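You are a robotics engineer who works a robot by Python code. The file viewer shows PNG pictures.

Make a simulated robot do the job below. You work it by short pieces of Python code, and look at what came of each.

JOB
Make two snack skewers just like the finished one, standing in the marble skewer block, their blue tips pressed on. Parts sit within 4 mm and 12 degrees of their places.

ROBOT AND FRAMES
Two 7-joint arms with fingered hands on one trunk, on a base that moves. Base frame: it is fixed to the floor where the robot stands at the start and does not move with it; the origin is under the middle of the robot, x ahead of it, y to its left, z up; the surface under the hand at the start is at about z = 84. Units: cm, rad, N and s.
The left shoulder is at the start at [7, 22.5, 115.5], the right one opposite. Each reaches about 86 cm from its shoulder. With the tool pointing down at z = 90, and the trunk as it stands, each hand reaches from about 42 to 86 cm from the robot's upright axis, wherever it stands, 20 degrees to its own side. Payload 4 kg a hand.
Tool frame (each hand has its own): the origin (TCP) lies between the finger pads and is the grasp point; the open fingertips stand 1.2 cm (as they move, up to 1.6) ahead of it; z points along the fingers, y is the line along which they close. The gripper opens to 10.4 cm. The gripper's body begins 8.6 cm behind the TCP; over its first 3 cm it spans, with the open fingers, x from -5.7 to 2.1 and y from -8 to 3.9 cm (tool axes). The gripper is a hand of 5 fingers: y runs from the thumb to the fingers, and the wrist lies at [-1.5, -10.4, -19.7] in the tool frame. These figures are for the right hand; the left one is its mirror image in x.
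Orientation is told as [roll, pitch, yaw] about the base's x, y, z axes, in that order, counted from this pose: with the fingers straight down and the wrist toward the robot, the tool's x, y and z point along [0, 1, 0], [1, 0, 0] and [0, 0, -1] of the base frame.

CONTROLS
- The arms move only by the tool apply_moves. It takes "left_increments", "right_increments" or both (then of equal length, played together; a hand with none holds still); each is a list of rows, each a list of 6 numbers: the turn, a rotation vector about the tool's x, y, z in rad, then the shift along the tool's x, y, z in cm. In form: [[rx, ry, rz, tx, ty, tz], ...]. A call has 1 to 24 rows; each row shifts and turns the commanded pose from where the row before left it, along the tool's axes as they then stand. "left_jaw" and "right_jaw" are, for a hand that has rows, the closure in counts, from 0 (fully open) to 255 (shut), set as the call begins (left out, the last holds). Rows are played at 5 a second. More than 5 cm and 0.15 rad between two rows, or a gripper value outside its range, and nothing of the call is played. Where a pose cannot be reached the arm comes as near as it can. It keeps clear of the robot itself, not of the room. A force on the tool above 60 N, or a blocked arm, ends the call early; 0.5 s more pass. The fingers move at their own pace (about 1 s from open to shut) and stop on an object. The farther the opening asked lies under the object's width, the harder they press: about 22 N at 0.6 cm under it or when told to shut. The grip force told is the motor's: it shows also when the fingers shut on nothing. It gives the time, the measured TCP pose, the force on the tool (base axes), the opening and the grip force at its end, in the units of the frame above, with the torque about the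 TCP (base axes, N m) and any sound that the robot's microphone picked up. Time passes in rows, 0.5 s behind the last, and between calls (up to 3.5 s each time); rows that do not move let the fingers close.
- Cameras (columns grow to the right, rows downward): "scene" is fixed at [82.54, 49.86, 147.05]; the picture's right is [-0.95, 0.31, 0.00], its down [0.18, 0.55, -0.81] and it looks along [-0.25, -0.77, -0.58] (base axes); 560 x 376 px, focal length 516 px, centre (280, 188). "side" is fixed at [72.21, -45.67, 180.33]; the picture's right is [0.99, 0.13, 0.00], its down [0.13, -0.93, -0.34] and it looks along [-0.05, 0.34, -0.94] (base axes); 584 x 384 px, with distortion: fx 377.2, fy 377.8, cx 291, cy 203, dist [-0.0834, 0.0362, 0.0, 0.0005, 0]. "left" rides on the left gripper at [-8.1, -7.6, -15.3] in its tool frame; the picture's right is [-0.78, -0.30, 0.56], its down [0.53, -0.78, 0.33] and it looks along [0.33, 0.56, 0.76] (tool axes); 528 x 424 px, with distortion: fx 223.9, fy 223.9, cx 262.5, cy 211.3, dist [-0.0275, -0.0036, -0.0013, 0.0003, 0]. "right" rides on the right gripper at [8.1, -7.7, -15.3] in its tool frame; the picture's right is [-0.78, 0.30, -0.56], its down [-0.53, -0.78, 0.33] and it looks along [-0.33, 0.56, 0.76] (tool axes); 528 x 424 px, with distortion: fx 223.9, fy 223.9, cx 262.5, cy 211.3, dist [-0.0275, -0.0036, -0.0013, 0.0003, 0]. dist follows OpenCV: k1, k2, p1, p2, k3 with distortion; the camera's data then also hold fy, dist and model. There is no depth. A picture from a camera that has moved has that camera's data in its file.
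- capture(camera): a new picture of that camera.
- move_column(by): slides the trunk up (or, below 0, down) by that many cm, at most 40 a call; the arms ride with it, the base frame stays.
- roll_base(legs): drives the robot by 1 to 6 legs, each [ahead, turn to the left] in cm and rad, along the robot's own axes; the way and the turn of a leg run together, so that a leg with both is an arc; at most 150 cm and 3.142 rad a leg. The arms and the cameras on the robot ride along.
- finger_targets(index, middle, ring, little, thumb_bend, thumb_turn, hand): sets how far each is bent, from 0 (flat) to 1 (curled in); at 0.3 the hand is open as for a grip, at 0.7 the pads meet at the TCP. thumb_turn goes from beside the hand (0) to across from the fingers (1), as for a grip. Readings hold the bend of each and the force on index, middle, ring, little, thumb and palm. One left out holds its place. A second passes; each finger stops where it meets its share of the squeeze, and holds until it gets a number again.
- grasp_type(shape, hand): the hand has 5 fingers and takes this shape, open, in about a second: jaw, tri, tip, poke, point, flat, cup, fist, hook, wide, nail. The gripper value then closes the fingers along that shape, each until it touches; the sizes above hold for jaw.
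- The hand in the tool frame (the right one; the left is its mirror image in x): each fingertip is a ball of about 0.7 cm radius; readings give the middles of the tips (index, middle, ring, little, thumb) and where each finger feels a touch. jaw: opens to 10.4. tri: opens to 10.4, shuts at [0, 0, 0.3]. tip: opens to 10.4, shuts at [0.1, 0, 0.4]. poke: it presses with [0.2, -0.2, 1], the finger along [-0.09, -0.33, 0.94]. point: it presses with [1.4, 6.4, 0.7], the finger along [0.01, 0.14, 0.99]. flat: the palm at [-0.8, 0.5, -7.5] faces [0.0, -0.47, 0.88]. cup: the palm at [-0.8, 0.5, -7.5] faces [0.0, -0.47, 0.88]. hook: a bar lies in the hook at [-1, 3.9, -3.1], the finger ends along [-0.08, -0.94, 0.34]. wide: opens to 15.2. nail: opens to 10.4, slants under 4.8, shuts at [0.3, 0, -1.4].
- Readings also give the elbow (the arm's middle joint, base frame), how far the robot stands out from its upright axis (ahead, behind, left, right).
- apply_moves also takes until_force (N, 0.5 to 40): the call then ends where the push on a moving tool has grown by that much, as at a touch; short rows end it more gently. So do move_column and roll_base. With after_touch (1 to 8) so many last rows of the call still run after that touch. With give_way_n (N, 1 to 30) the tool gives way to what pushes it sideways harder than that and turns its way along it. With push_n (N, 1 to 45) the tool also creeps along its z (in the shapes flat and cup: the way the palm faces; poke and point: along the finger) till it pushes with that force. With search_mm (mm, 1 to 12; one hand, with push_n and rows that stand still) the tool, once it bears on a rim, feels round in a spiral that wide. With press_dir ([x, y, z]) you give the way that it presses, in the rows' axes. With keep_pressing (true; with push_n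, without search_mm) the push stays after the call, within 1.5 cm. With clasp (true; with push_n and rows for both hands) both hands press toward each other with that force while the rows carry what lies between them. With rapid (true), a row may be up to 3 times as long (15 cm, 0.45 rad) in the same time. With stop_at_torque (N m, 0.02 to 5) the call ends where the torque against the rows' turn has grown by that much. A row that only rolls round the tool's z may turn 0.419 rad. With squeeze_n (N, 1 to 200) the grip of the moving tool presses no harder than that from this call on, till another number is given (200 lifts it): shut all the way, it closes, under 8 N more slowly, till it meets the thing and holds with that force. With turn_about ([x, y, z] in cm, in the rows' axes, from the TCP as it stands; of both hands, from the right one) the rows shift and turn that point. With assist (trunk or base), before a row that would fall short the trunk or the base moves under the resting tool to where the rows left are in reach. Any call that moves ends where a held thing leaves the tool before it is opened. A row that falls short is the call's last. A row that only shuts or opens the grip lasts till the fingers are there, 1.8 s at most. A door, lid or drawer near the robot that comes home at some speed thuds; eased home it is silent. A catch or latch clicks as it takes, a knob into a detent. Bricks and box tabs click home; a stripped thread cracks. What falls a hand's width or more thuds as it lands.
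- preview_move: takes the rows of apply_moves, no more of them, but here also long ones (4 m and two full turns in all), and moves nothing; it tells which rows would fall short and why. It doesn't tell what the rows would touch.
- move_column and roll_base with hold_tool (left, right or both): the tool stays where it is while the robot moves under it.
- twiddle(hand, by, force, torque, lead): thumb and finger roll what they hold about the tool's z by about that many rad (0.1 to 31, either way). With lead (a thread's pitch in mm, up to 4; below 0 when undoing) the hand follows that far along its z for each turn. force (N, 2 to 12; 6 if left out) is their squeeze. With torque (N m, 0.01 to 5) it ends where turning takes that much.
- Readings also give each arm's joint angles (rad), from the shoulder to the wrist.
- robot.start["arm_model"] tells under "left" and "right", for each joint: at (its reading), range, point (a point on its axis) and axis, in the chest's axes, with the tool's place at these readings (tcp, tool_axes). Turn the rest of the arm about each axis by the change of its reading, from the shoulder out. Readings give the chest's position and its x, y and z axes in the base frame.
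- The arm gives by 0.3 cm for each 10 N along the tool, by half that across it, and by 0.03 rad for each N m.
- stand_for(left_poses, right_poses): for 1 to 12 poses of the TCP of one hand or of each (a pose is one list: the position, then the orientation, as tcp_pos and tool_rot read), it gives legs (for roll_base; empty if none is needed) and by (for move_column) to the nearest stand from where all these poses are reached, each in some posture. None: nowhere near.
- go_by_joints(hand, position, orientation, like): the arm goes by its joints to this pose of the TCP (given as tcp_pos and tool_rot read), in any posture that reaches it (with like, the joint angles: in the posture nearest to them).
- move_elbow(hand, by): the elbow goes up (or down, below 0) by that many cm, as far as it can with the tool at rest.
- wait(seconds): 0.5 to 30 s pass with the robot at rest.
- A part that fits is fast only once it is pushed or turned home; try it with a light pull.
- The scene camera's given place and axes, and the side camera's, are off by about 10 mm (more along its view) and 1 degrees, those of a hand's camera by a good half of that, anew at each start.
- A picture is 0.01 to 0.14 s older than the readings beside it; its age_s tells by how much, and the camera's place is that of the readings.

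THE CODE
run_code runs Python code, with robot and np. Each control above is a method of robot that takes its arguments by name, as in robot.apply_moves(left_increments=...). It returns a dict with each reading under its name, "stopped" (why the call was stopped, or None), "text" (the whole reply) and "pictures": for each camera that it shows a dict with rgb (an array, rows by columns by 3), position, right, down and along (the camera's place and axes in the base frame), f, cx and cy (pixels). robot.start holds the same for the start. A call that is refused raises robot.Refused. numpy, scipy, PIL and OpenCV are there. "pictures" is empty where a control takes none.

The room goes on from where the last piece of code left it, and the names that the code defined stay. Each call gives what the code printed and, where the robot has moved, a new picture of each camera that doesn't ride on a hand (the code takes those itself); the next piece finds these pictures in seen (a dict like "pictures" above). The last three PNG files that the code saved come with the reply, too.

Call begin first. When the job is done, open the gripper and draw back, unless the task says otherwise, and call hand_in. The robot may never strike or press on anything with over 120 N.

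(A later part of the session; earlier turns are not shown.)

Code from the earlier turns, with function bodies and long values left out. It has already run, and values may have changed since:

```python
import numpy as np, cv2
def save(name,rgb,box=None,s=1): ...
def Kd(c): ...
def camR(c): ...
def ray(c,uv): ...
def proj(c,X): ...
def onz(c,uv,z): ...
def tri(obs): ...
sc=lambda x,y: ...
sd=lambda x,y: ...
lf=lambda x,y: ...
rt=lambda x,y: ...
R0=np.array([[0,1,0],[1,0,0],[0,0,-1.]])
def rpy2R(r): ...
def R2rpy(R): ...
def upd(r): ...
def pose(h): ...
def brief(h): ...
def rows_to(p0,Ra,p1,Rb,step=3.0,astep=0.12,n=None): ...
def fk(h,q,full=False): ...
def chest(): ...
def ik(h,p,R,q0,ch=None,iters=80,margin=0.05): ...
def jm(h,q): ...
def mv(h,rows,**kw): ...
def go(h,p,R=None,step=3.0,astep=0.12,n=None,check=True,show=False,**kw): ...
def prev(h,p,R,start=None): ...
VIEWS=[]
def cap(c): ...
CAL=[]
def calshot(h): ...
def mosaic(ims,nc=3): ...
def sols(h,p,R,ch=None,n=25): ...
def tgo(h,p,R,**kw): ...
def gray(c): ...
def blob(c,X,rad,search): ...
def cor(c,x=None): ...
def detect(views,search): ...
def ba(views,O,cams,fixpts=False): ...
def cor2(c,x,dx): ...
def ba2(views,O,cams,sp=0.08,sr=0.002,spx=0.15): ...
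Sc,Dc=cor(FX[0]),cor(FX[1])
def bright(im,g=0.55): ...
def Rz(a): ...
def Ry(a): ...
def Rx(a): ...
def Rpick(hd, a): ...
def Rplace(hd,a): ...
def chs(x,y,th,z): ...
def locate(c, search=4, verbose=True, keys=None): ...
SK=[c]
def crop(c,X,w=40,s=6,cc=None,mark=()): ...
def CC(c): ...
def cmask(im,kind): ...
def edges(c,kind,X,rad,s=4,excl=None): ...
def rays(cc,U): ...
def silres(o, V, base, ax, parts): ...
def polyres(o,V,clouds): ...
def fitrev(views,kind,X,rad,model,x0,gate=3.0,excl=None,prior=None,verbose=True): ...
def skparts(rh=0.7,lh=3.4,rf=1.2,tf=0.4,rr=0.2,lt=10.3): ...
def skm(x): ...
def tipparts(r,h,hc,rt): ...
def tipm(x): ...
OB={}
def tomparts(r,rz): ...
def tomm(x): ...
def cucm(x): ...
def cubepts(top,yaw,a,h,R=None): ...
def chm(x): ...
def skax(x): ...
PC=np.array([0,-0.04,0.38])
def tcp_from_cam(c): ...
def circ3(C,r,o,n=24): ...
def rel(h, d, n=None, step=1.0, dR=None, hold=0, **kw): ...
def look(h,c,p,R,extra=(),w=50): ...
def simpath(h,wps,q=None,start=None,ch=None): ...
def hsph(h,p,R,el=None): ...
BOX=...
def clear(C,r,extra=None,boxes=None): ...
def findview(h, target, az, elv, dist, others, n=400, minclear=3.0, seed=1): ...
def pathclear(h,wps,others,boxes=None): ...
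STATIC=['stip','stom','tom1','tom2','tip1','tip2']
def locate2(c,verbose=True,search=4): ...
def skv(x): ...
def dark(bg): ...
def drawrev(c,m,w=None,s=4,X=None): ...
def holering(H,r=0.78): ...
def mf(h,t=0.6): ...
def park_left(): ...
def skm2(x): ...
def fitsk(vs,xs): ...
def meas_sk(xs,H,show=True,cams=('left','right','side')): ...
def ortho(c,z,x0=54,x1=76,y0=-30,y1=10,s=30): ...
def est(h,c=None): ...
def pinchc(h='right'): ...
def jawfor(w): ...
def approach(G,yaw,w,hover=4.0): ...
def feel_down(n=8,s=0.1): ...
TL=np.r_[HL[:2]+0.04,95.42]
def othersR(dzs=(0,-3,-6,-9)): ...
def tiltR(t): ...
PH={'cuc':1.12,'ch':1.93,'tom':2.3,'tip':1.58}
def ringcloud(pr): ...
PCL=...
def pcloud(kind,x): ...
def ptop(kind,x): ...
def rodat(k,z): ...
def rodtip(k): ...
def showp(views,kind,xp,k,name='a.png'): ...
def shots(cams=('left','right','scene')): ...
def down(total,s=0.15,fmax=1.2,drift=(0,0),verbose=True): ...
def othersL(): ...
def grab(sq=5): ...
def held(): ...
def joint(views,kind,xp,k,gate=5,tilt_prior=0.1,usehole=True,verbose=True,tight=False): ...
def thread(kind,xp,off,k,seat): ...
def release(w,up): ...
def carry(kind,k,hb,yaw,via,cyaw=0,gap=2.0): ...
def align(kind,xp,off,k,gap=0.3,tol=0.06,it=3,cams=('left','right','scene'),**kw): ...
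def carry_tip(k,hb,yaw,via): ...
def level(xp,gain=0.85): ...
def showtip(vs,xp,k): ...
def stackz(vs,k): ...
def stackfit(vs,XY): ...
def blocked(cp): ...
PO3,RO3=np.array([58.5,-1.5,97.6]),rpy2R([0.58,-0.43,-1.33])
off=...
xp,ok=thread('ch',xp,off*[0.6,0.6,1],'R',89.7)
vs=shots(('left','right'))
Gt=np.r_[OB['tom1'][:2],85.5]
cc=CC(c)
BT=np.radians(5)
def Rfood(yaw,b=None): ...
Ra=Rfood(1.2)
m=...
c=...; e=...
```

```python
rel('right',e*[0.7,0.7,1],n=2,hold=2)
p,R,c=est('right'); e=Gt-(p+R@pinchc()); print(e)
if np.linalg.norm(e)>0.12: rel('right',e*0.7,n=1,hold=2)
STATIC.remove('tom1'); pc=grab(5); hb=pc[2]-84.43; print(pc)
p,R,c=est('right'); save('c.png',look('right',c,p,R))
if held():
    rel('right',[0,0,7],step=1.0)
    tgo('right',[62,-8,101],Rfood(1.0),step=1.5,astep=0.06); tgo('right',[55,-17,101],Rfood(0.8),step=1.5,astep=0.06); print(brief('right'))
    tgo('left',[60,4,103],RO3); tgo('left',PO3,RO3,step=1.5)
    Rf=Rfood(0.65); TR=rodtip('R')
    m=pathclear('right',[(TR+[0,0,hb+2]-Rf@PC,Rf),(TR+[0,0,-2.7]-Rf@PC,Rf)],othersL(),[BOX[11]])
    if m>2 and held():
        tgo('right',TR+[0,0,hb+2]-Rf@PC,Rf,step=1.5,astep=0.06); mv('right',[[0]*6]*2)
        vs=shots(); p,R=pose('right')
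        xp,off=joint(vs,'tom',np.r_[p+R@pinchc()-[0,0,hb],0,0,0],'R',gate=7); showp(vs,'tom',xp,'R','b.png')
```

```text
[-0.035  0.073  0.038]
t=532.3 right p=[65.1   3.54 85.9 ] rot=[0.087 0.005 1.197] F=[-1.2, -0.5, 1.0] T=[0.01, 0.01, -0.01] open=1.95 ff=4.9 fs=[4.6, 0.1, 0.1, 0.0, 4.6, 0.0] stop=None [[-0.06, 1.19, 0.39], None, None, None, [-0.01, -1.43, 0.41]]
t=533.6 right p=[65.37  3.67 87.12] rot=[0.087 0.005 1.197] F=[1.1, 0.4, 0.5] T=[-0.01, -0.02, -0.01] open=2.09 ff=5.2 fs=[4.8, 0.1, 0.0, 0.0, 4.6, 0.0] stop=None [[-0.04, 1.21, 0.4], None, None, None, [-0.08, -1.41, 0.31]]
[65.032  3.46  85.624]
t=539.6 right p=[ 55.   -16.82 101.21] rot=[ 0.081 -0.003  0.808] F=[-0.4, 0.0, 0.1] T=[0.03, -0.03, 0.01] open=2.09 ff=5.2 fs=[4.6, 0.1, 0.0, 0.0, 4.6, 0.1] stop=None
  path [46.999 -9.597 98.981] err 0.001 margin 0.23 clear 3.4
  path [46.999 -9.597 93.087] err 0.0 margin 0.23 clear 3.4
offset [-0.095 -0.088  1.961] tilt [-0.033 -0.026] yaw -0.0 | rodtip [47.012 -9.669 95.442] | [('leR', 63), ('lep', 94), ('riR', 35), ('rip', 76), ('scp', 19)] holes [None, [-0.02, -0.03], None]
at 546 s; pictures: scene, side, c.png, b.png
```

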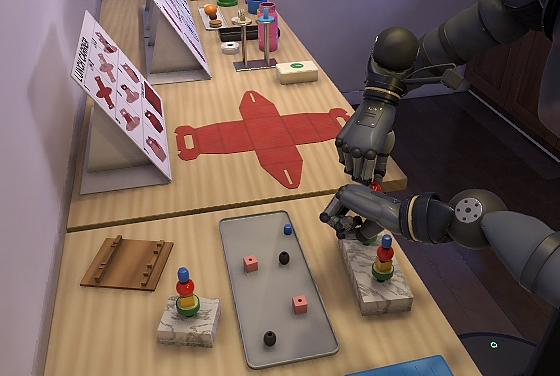

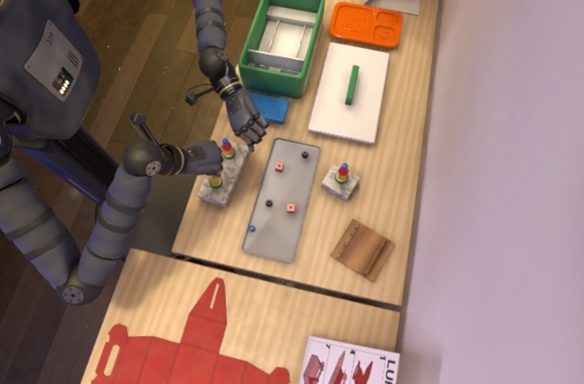

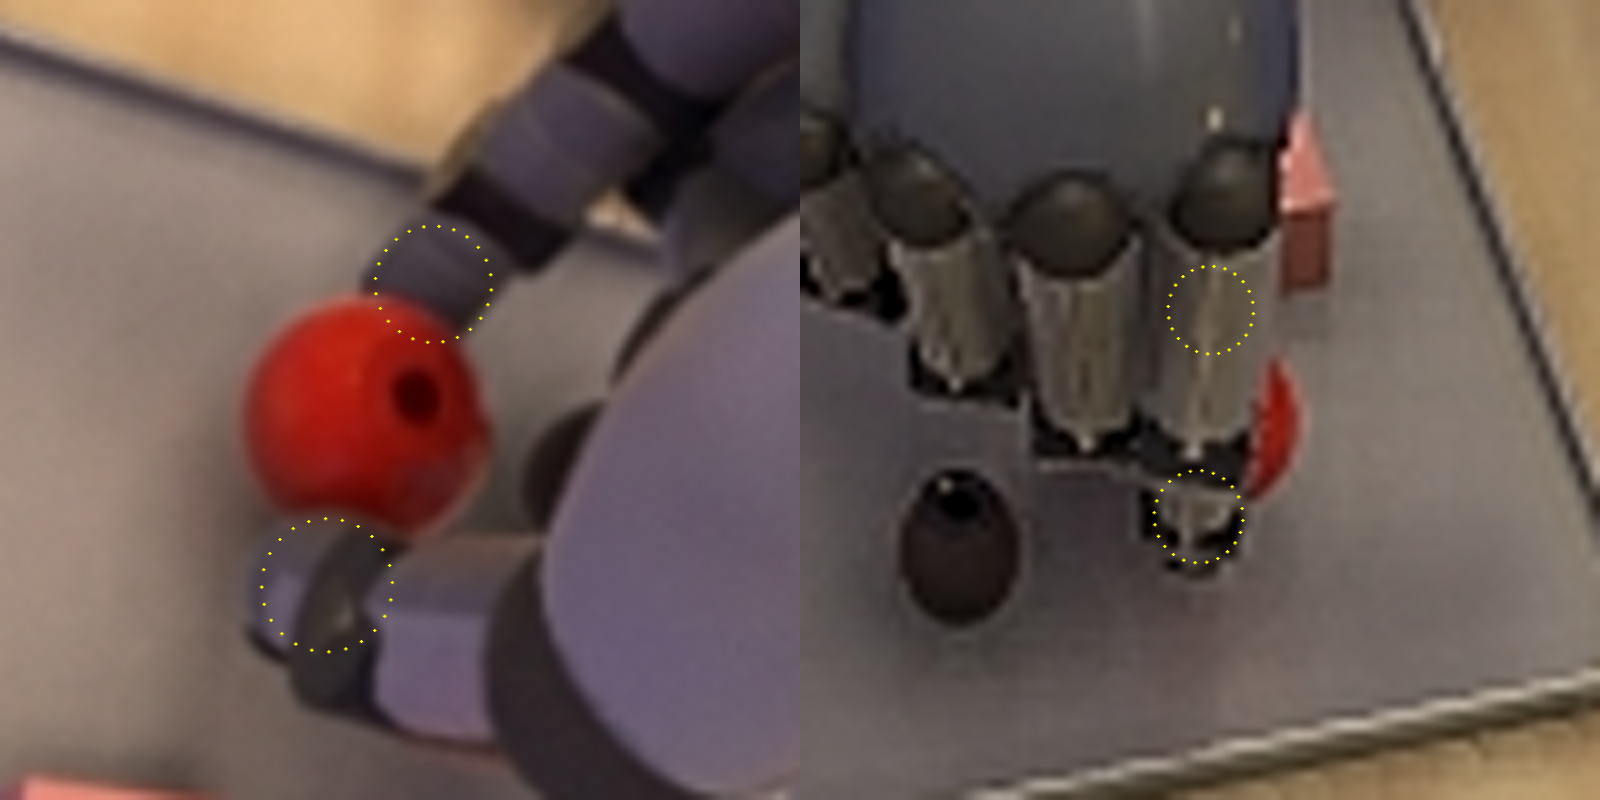

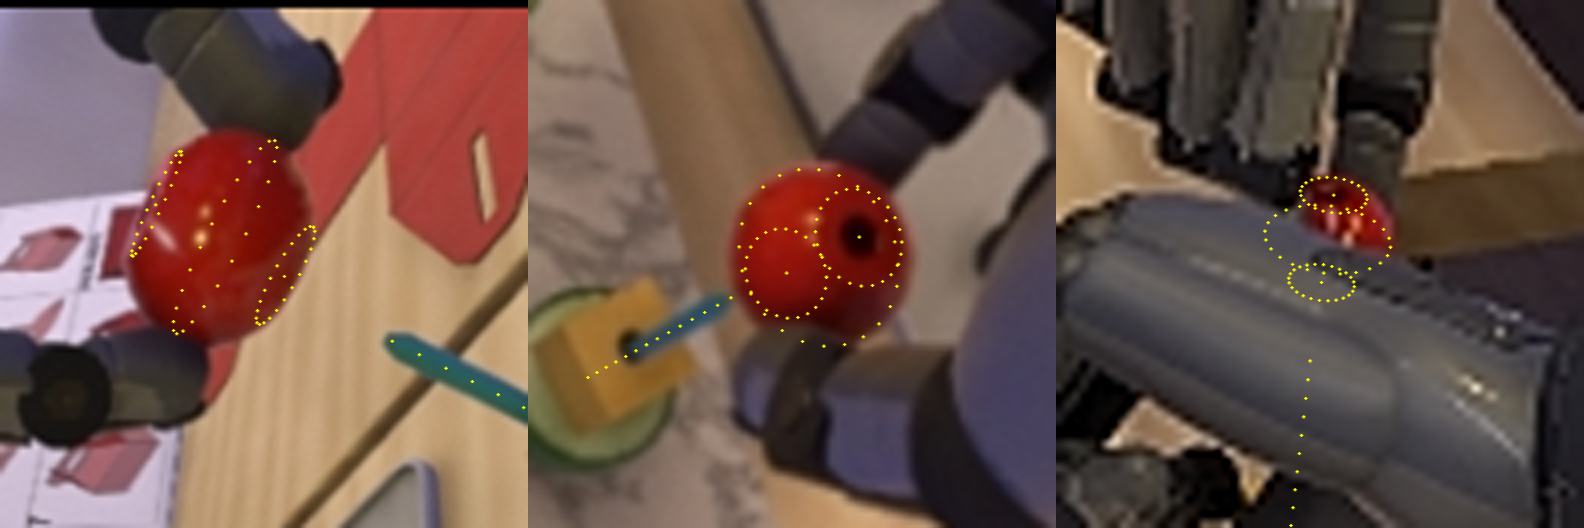

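```python
xp,off=align('tom',xp,off,'R',tight=True,it=4,tol=0.08,cams=('left','right'))
if np.linalg.norm(off[:2])<0.1:
    xp,ok=thread('tom',xp,off*[0.6,0.6,1],'R',91.72)
    vs=shots(('left','right')); [locate2(v,False) for v in vs[:2]]; showp(vs,'tom',xp,'R','b.png')
```

```text
offset [-0.099  0.004  0.344] tilt [-0.033 -0.017] yaw -0.05 | rodtip [47.019 -9.656 95.434] | [('leR', 60), ('lep', 92), ('riR', 24), ('rip', 76)] holes [None, [-0.01, -0.01]]
offset [-0.11  -0.012  0.205] tilt [-0.017 -0.019] yaw -0.05 | rodtip [47.034 -9.66  95.433] | [('leR', 115), ('lep', 92), ('riR', 25), ('rip', 75)] holes [None, [-0.01, -0.01]]
offset [0.039 0.059 0.376] tilt [-0.018 -0.022] yaw -0.04 | rodtip [47.036 -9.657 95.426] | [('leR', 61), ('lep', 108), ('riR', 26), ('rip', 75)] holes [None, [-0.01, -0.02]]
t=548.9 right p=[47.17 -9.69 97.27] rot=[ 0.085 -0.002  0.641] F=[-0.3, 0.4, -0.3] T=[0.01, -0.02, 0.0] open=2.09 ff=4.9 fs=[4.6, 0.0, 0.1, 0.0, 4.6, 0.0] stop=None
0.2 [47.3, -9.78, 97.02] [ 0.1  -0.06  0.2 ] [4.5, 4.6] 2.09  []
0.4 [47.17, -9.76, 96.86] [-0.06  0.03  0.04] [4.6, 4.5] 2.09  []
0.6 [47.23, -9.57, 96.72] [-0.2   0.15 -0.22] [4.7, 4.6] 2.09  []
0.8 [47.18, -9.73, 96.5] [ 0.01 -0.13  0.12] [4.6, 4.6] 2.09  []
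0.98 [47.19, -9.7, 96.32] [ 0.28 -0.13 -0.24] [4.6, 4.7] 2.09  []
0.5 [47.23, -9.75, 95.88] [ 0.04 -0.11 -0.23] [4.6, 4.6] 2.09  []
1.0 [47.31, -9.61, 95.29] [-0.2   0.11 -0.25] [4.6, 4.6] 2.09  []
1.5 [47.17, -9.66, 94.89] [ 0.11 -0.1  -0.23] [4.6, 4.5] 2.09  []
0.75 [47.19, -9.6, 94.22] [-0.19  0.06 -0.26] [4.6, 4.6] 2.09  []
1.31 [47.09, -9.67, 93.6] [ 0.09  0.11 -0.13] [4.7, 4.5] 2.09  []
0.15 [47.22, -9.68, 93.46] [0.16 0.26 0.1 ] [4.6, 4.6] 2.09  []
0.3 [47.14, -9.64, 93.31] [ 0.2  -0.37  0.17] [4.6, 4.6] 2.09  []
0.45 [47.23, -9.63, 93.3] [-0.32 -0.29  1.48] [4.8, 5.0] 2.12  []
bottom now 91.83190908461789 contact True
at 568 s; pictures: scene, side, a.png, b.png
```

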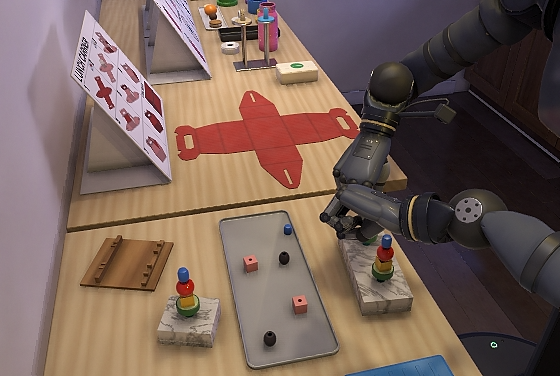

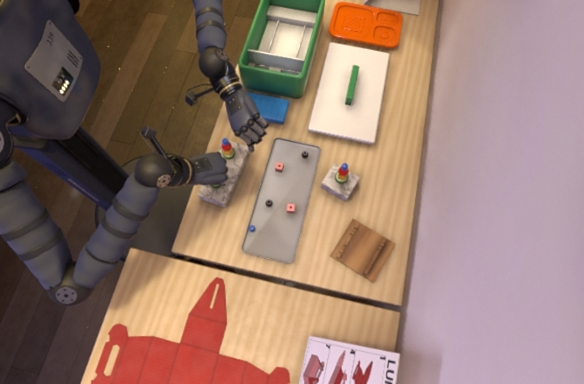

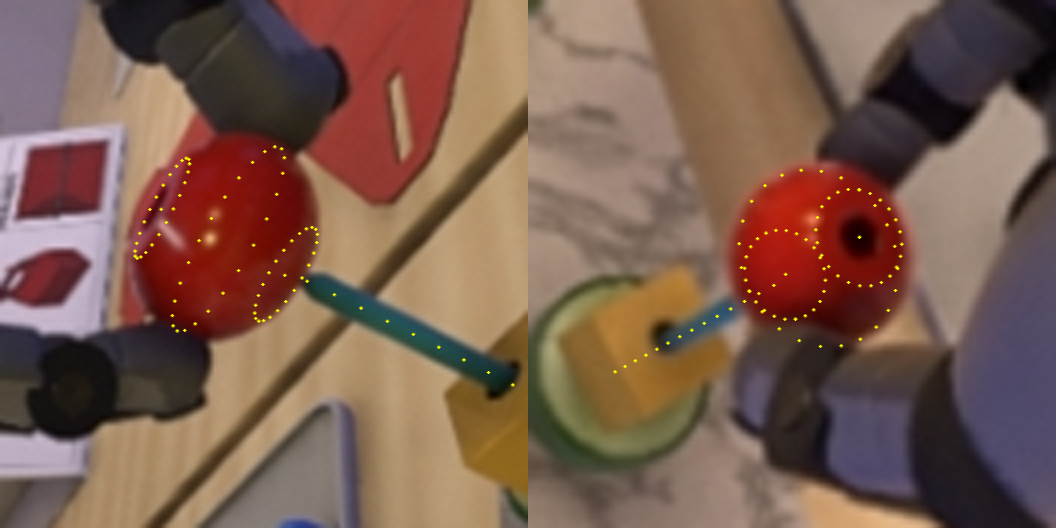

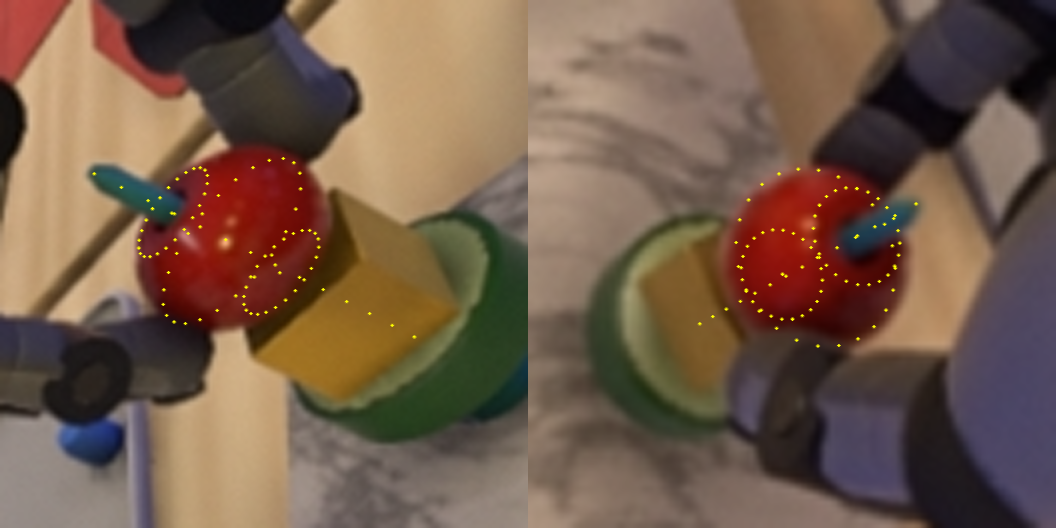

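```python
release(3.8,7.0)
Gp=np.r_[OB['tip2'][:2],85.36]; Ra=Rfood(1.47)
m=pathclear('right',[([53,-18,101],Rfood(1.0)),(Gp-Ra@PC+[0,0,10],Ra),(Gp-Ra@PC,Ra)],othersL(),[BOX[i] for i in(4,5,7,8,9,11,12)])
if m>1.5:
    tgo('right',[53,-18,101],Rfood(1.0))
    e=approach(Gp,1.47,2.6)
    rel('right',e*[0.7,0.7,1]+[0,0,0.15],n=2,hold=2)
    p,R,c=est('right'); e=Gp-(p+R@pinchc()); print(e,brief('right')); save('a.png',look('right',c,p,R,[Gp[None]]))
```

```text
t=573.0 right p=[ 47.07  -9.67 100.31] rot=[ 0.085 -0.002  0.639] F=[-0.8, 0.1, 0.0] T=[-0.01, 0.01, 0.02] open=3.77 ff=0.1 fs=[0.0, 0.0, 0.0, 0.0, 0.1, 0.0] stop=None
  path [ 53. -18. 101.] err 0.0 margin 0.24 clear 2.1
  path [ 58.258 -19.769  95.739] err 0.001 margin 0.4 clear 7.9
  path [ 58.258 -19.769  85.739] err 0.0 margin 0.41 clear 9.2
hover error [-0.194  0.154 -4.148] 2.53 [0.75, 0.6, -0.606, 1.372, 1.44, -1.524, -1.028]
low error [ 0.041 -0.086 -0.36 ] t=579.4 right p=[ 58.24 -19.63  86.17] rot=[0.084 0.005 1.467] F=[-0.1, -0.3, -0.1] T=[0.0, 0.02, -0.03] open=2.53 ff=0.0 fs=[0.0, 0.0, 0.0, 0.1, 0.1, 0.0] stop=None
[ 0.077 -0.008 -0.169] t=580.3 right p=[ 58.08 -19.7   85.98] rot=[0.084 0.003 1.467] F=[0.0, 0.4, -0.2] T=[-0.01, -0.01, 0.04] open=2.53 ff=0.0 fs=[0.0, 0.0, 0.0, 0.0, 0.0, 0.0] stop=None
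at 580 s; pictures: scene, side, a.png
```

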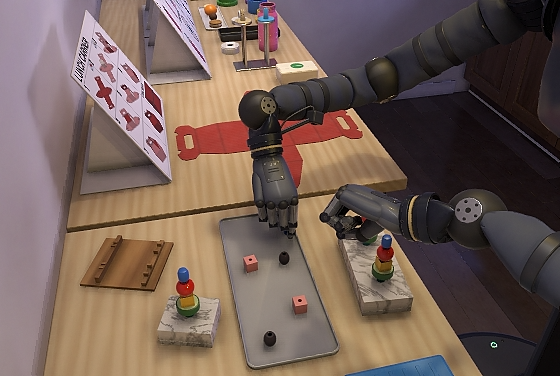

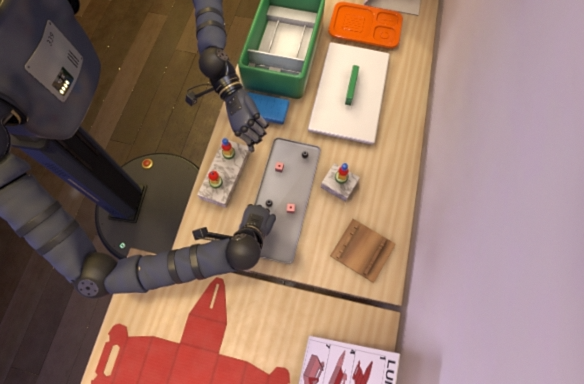

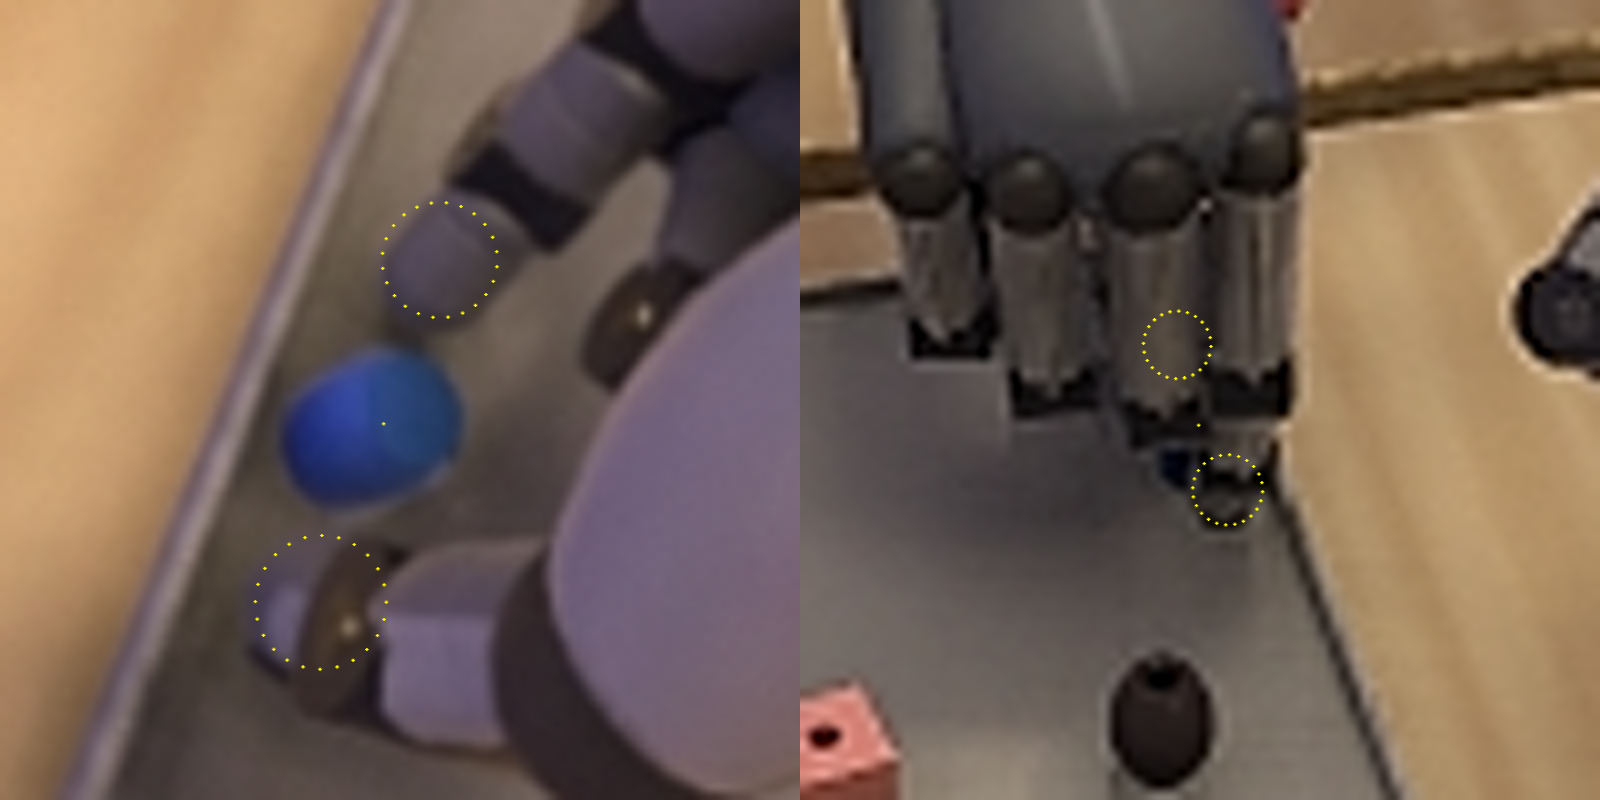

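```python
rel('right',[0.06,0,-0.06],n=1,hold=1)
hit=feel_down(2,0.07)
if hit: rel('right',[0,0,0.06],n=1,hold=1)
p,R,c=est('right'); print(Gp-(p+R@pinchc()))
STATIC.remove('tip2')
pc=grab(5); print('pinch',pc); hb=pc[2]-84.43
p,R,c=est('right'); save('a.png',look('right',c,p,R))
```

```text
[58.29, -19.59, 86.01] [-0.19, -0.39, 0.26] [0.1, 0.0, 0.0, 0.0, 0.0, 0.0] [-0.05, 2.07, 0.44] [-0.04, -2.22, 0.37]
[58.19, -19.54, 85.88] [-0.12, 0.28, 0.12] [0.0, 0.0, 0.0, 0.0, 0.1, 0.0] [-0.05, 2.07, 0.44] [-0.04, -2.22, 0.37]
[-0.007 -0.113 -0.038]
t=584.2 right p=[ 58.19 -19.55  85.87] rot=[0.084 0.005 1.467] F=[0.6, 0.4, 0.8] T=[0.01, 0.0, 0.02] open=1.17 ff=5.0 fs=[4.7, 0.0, 0.0, 0.0, 4.7, 0.1] stop=None [[-0.01, 0.77, 0.42], None, None, None, [0.03, -0.81, 0.33]]
t=585.3 right p=[ 58.29 -19.74  86.73] rot=[0.084 0.005 1.467] F=[-0.2, 0.3, 0.2] T=[-0.02, -0.02, -0.01] open=1.16 ff=4.9 fs=[4.7, 0.1, 0.1, 0.0, 4.8, 0.1] stop=None [[0.07, 0.8, 0.38], None, None, None, [-0.06, -0.82, 0.24]]
pinch [ 58.138 -19.743  85.458]
at 585 s; pictures: scene, side, a.png
```

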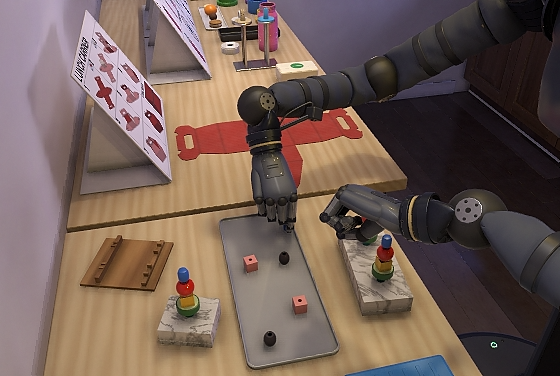

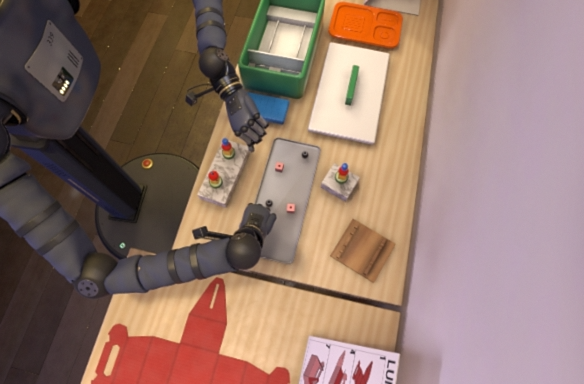

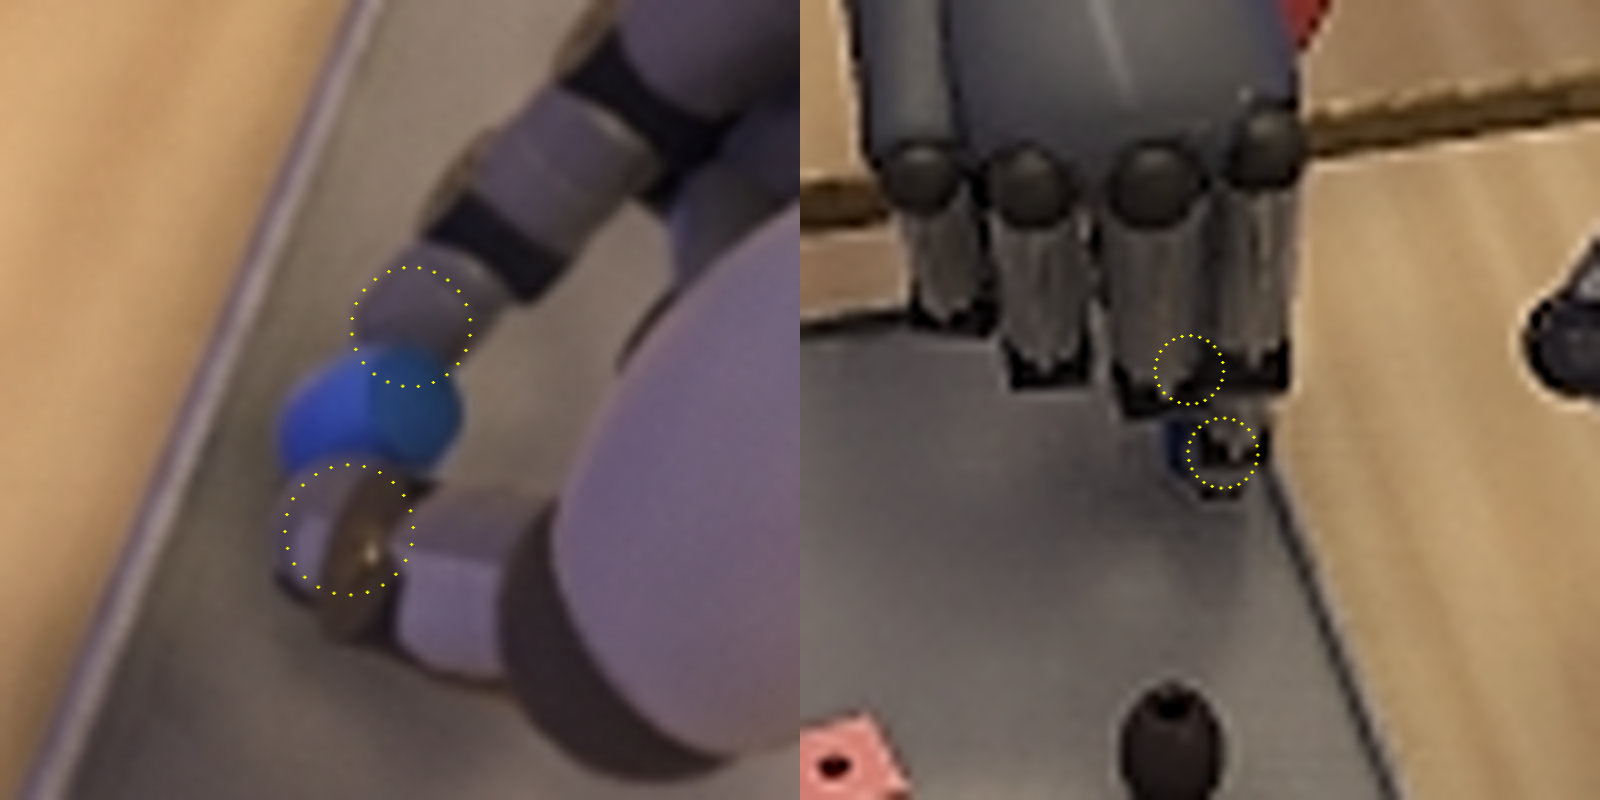

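```python
xp,off=carry_tip('R',hb,0.55,[53,-19,100.5])
vs=VIEWS[-3:]
for k_,XY,kind in [('Ltom',TL[:2],'tom'),('Rtom',rodtip('R')[:2],'tom'),('Ltip',TL[:2],'tip')]:
    if kind=='tom': OB[k_]=fitrev(vs,'red',np.r_[XY,92.8],1.6,tomm,np.r_[XY,92.82,1.285,1.245],gate=6,prior=[.2,.2,.1,.02,.02])
    else: OB[k_]=fitrev(vs,'blue',np.r_[XY,95.3],1.6,tipm,np.r_[XY,94.55,0.735,1.58,1.17,0.57],gate=6,prior=[.2,.2,.1,.02,.02,.02,.02])
```

```text
t=591.1 right p=[ 48.28 -11.31  97.98] rot=[ 0.088 -0.003  0.551] F=[-0.7, -0.9, -0.1] T=[-0.02, -0.02, 0.02] open=1.17 ff=4.9 fs=[4.7, 0.0, 0.0, 0.1, 4.7, 0.0] stop=None
offset [ 1.211 -1.739  1.083] tilt [0.004 0.046] yaw 0.0 | rodtip [47.036 -9.684 95.41 ] | [('leR', 60), ('lep', 67), ('riR', 17), ('rip', 40)] holes [None, None, None]
  fit [48.61  -0.802 92.809  1.292  1.342] n [148, 63, 52] med 0.25
  fit [47.088 -9.672 92.859  1.294  1.29 ] n [135, 73, 10] med 0.29
  fit [48.645 -0.809 94.507  0.742  1.627  1.23   0.599] n [99, 56, 30] med 0.19
at 591 s; pictures: scene, side, b.png
```

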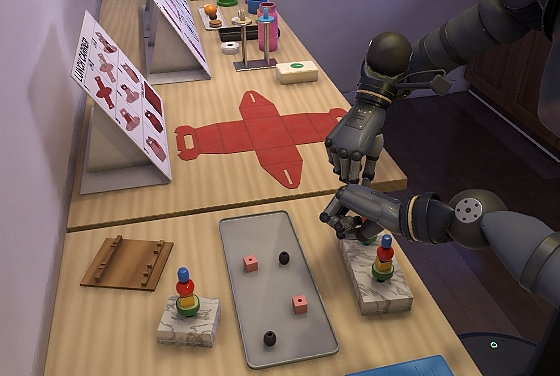

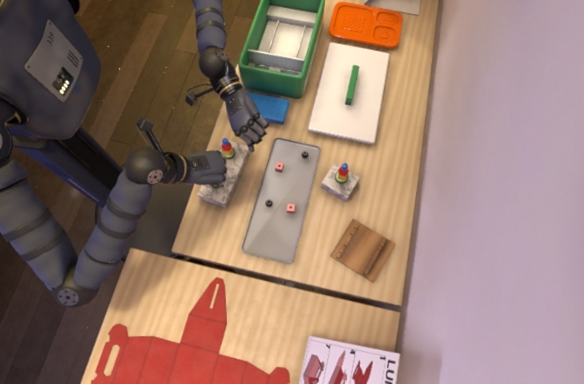

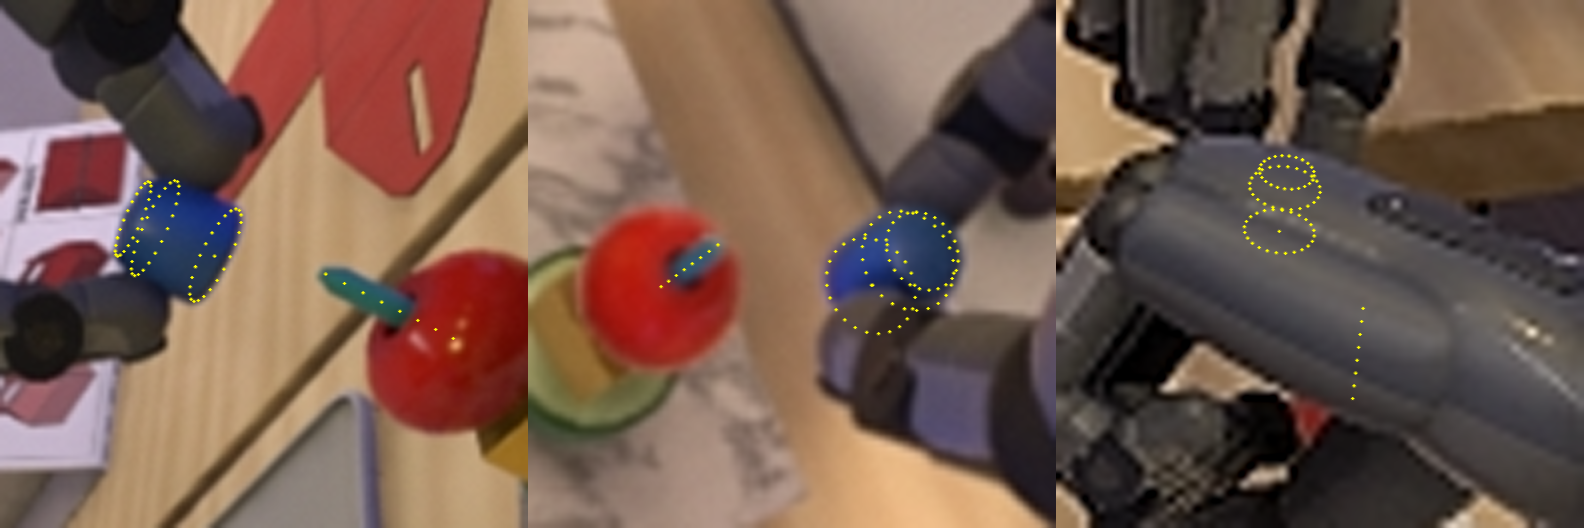

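```python
STATIC+=['Ltom','Rtom','Ltip']
d=np.r_[-off[:2],0]; rel('right',d,step=0.4,hold=2); xp[:3]+=d
vs=shots(('left','right')); xp,off=joint(vs,'tip',xp,'R',tight=True)
xp,off=align('tip',xp,off,'R',gap=0.25,tight=True,it=4,tol=0.06,cams=('left','right'))
showtip(VIEWS[-2:],xp,'R')
```

```text
offset [-0.067  0.07   1.085] tilt [-0.031  0.092] yaw -0.01 | rodtip [47.041 -9.686 95.408] | [('leR', 60), ('lep', 70), ('riR', 12), ('rip', 38)] holes [None, None]
offset [0.131 0.035 0.178] tilt [-0.037  0.105] yaw -0.1 | rodtip [47.049 -9.689 95.41 ] | [('leR', 59), ('lep', 70), ('rip', 36)] holes [None, None]
offset [0.026 0.094 0.316] tilt [-0.002  0.061] yaw -0.03 | rodtip [47.041 -9.683 95.401] | [('leR', 60), ('lep', 70), ('rip', 40)] holes [None, None]
offset [-0.101 -0.031  0.252] tilt [0.01 0.09] yaw -0.03 | rodtip [47.047 -9.692 95.407] | [('leR', 61), ('lep', 69), ('rip', 40)] holes [None, None]
offset [ 0.078 -0.159  0.243] tilt [-0.012  0.107] yaw -0.09 | rodtip [47.041 -9.7   95.404] | [('leR', 61), ('lep', 64), ('riR', 12), ('rip', 36)] holes [None, None]
t=596.0 right p=[47.08 -9.69 97.05] rot=[ 0.088 -0.003  0.551] F=[0.3, 0.8, -0.4] T=[0.01, 0.0, -0.04] open=1.17 ff=5.0 fs=[4.9, 0.0, 0.0, 0.1, 5.0, 0.1] stop=None
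at 596 s; pictures: scene, side, a.png
```

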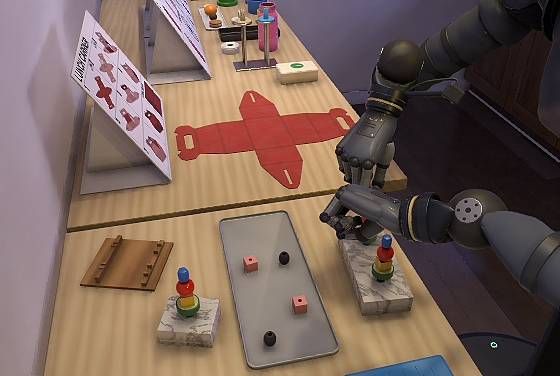

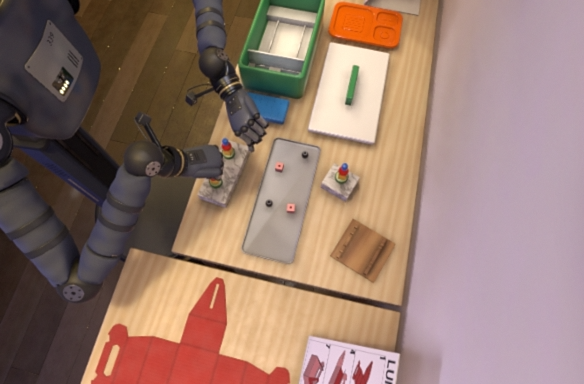

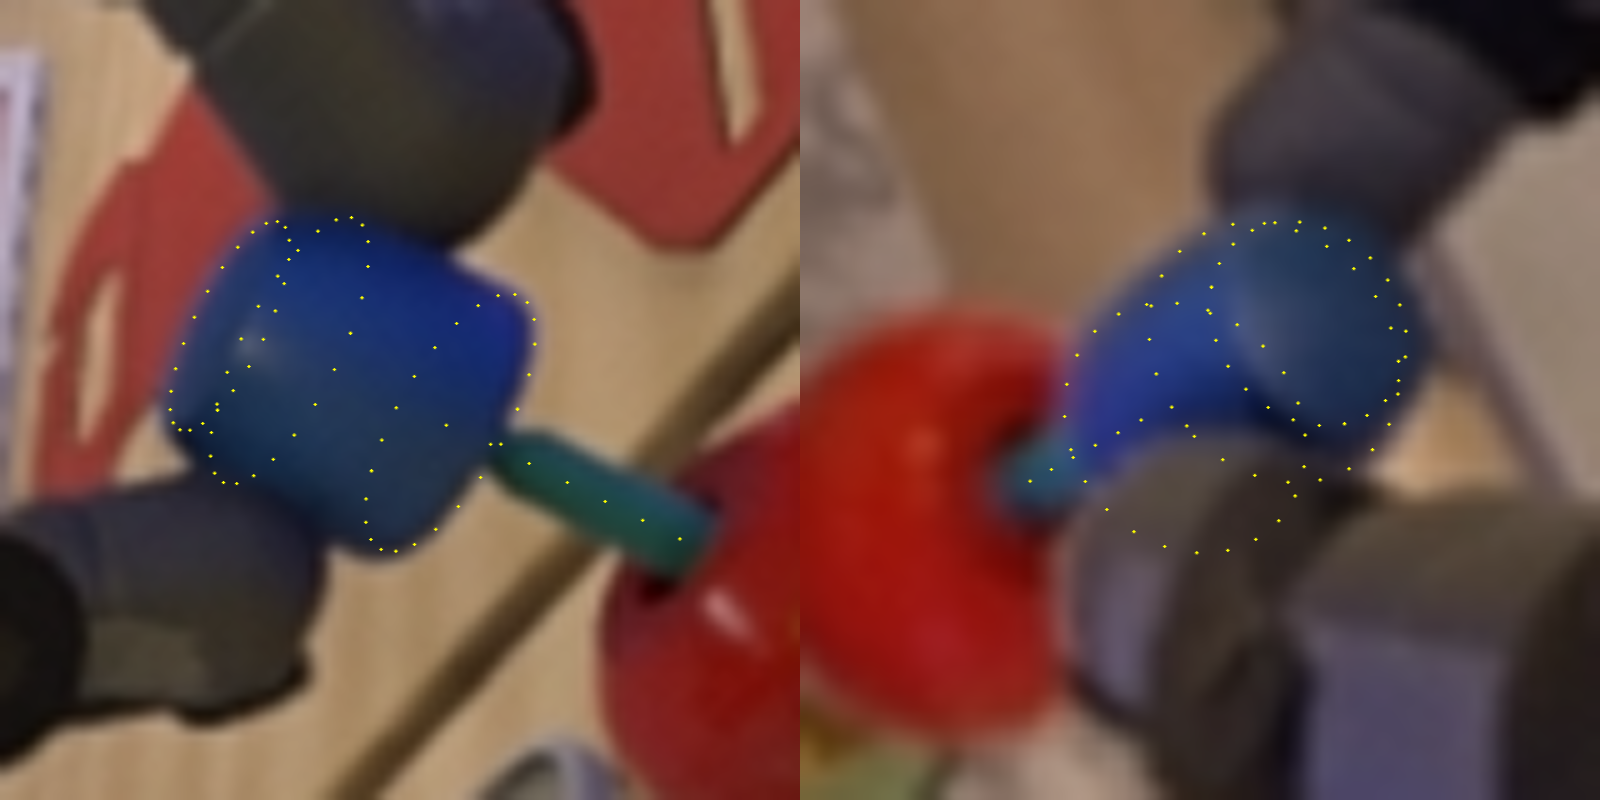

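```python
_cm=cmask
def cmask(im,kind):
    if kind=='blue':
        R,G,B=[im[...,i].astype(np.float32) for i in range(3)]
        return (B>1.55*R)&(B-G>14)&(B-R>24)
    return _cm(im,kind)
vs=VIEWS[-2:]
xl=fitrev([v for v in VIEWS[-24:] if v['cam']=='left'][-1:]+[vs[1]],'blue',np.r_[TL[:2],95.3],1.6,tipm,OB['Ltip'],gate=3,prior=[.05,.05,.1,.1,.1,.1,.1])
xs_=fitrev(SK[2:]+CAL,'blue',[79.6,-3.4,95.5],1.6,tipm,OB['stip'],gate=3,prior=[.1,.1,.1,.1,.1,.1,.1])
OB['Ltip']=xl; OB['stip']=xs_
dm=(xl[3:]+xs_[3:])/2; print(dm)
PH['tip']=dm[1]; PCL['tip']=ringcloud([(0,dm[0]),(dm[2],dm[0]),(dm[1],dm[3])])
for tp in(0.2,0.02):
    x0=xp.copy(); x0[3:]=0; x0[1]+=0.08
    xq,off=joint(vs,'tip',x0,'R',tight=True,tilt_prior=tp)
xp=xq; showtip(vs,xp,'R')
```

```text
fit [48.687 -0.811 94.469  0.767  1.612  1.202  0.617] n [116, 56] med 0.16
  fit [79.589 -3.409 94.655  0.741  1.6    1.17   0.555] n [69, 99, 110, 38, 47, 46, 33, 48, 17, 26, 30, 40, 77, 60, 28, 38, 14, 30, 39, 50, 33, 49] med 0.18
[0.754 1.606 1.186 0.586]
offset [ 0.085 -0.109  0.239] tilt [0.006 0.035] yaw 0.03 | rodtip [47.055 -9.704 95.404] | [('leR', 61), ('lep', 96), ('riR', 12), ('rip', 42)] holes [None, None]
offset [ 0.083 -0.086  0.239] tilt [0.004 0.013] yaw 0.05 | rodtip [47.064 -9.707 95.403] | [('leR', 61), ('lep', 96), ('riR', 12), ('rip', 42)] holes [None, None]
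at 596 s; pictures: a.png
```

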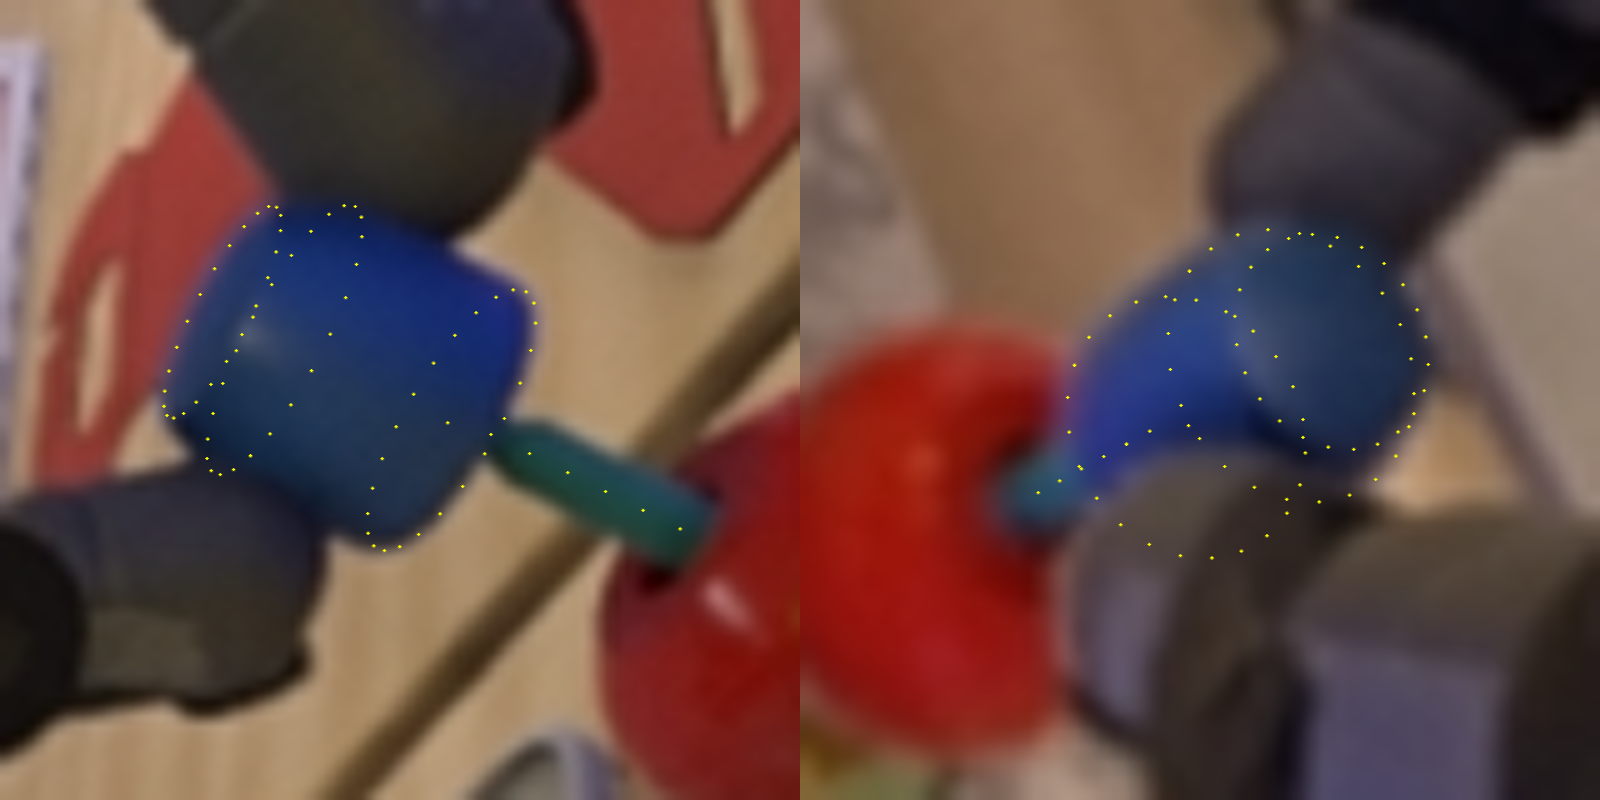

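```python
for i in range(4):
    d=np.r_[-off[:2]*0.5,0.0]; rel('right',d,n=1,hold=2); xp[:3]+=d
    vs=shots(('left','right')); xp,off=joint(vs,'tip',xp,'R',tight=True,tilt_prior=0.03)
    if np.linalg.norm(off[:2])<0.07: break
if np.linalg.norm(off[:2])<0.09:
    dz,hit=down(0.8,0.13,1.5)
    xp[2]-=dz*0.8; vs=shots(('left','right')); xp,off=joint(vs,'tip',xp,'R',tight=True,tilt_prior=0.05); print(xp)
showtip(vs,xp,'R')
```

```text
offset [-0.01  -0.064  0.222] tilt [0.012 0.019] yaw 0.08 | rodtip [47.072 -9.69  95.404] | [('leR', 62), ('lep', 96), ('riR', 10), ('rip', 43)] holes [None, None]
0.13 [47.06, -9.71, 96.96] [-0.04 -0.12  0.3 ] [4.2, 4.2] 1.09  []
0.26 [46.94, -9.57, 96.85] [-0.19  0.22  0.56] [4.4, 4.4] 1.09  []
0.39 [46.96, -9.73, 96.8] [-0.37  0.24  1.04] [4.9, 4.9] 1.11  []
0.52 [46.96, -9.61, 96.69] [0.01 0.13 2.3 ] [4.9, 4.8] 1.12  []
offset [-0.048  0.034 -0.224] tilt [0.001 0.001] yaw 0.06 | rodtip [47.056 -9.698 95.403] | [('leR', 46), ('lep', 98), ('rip', 45)] holes [None, None]
[47.007 -9.663 95.179  0.001  0.001  0.06 ]
at 601 s; pictures: scene, side, a.png
```

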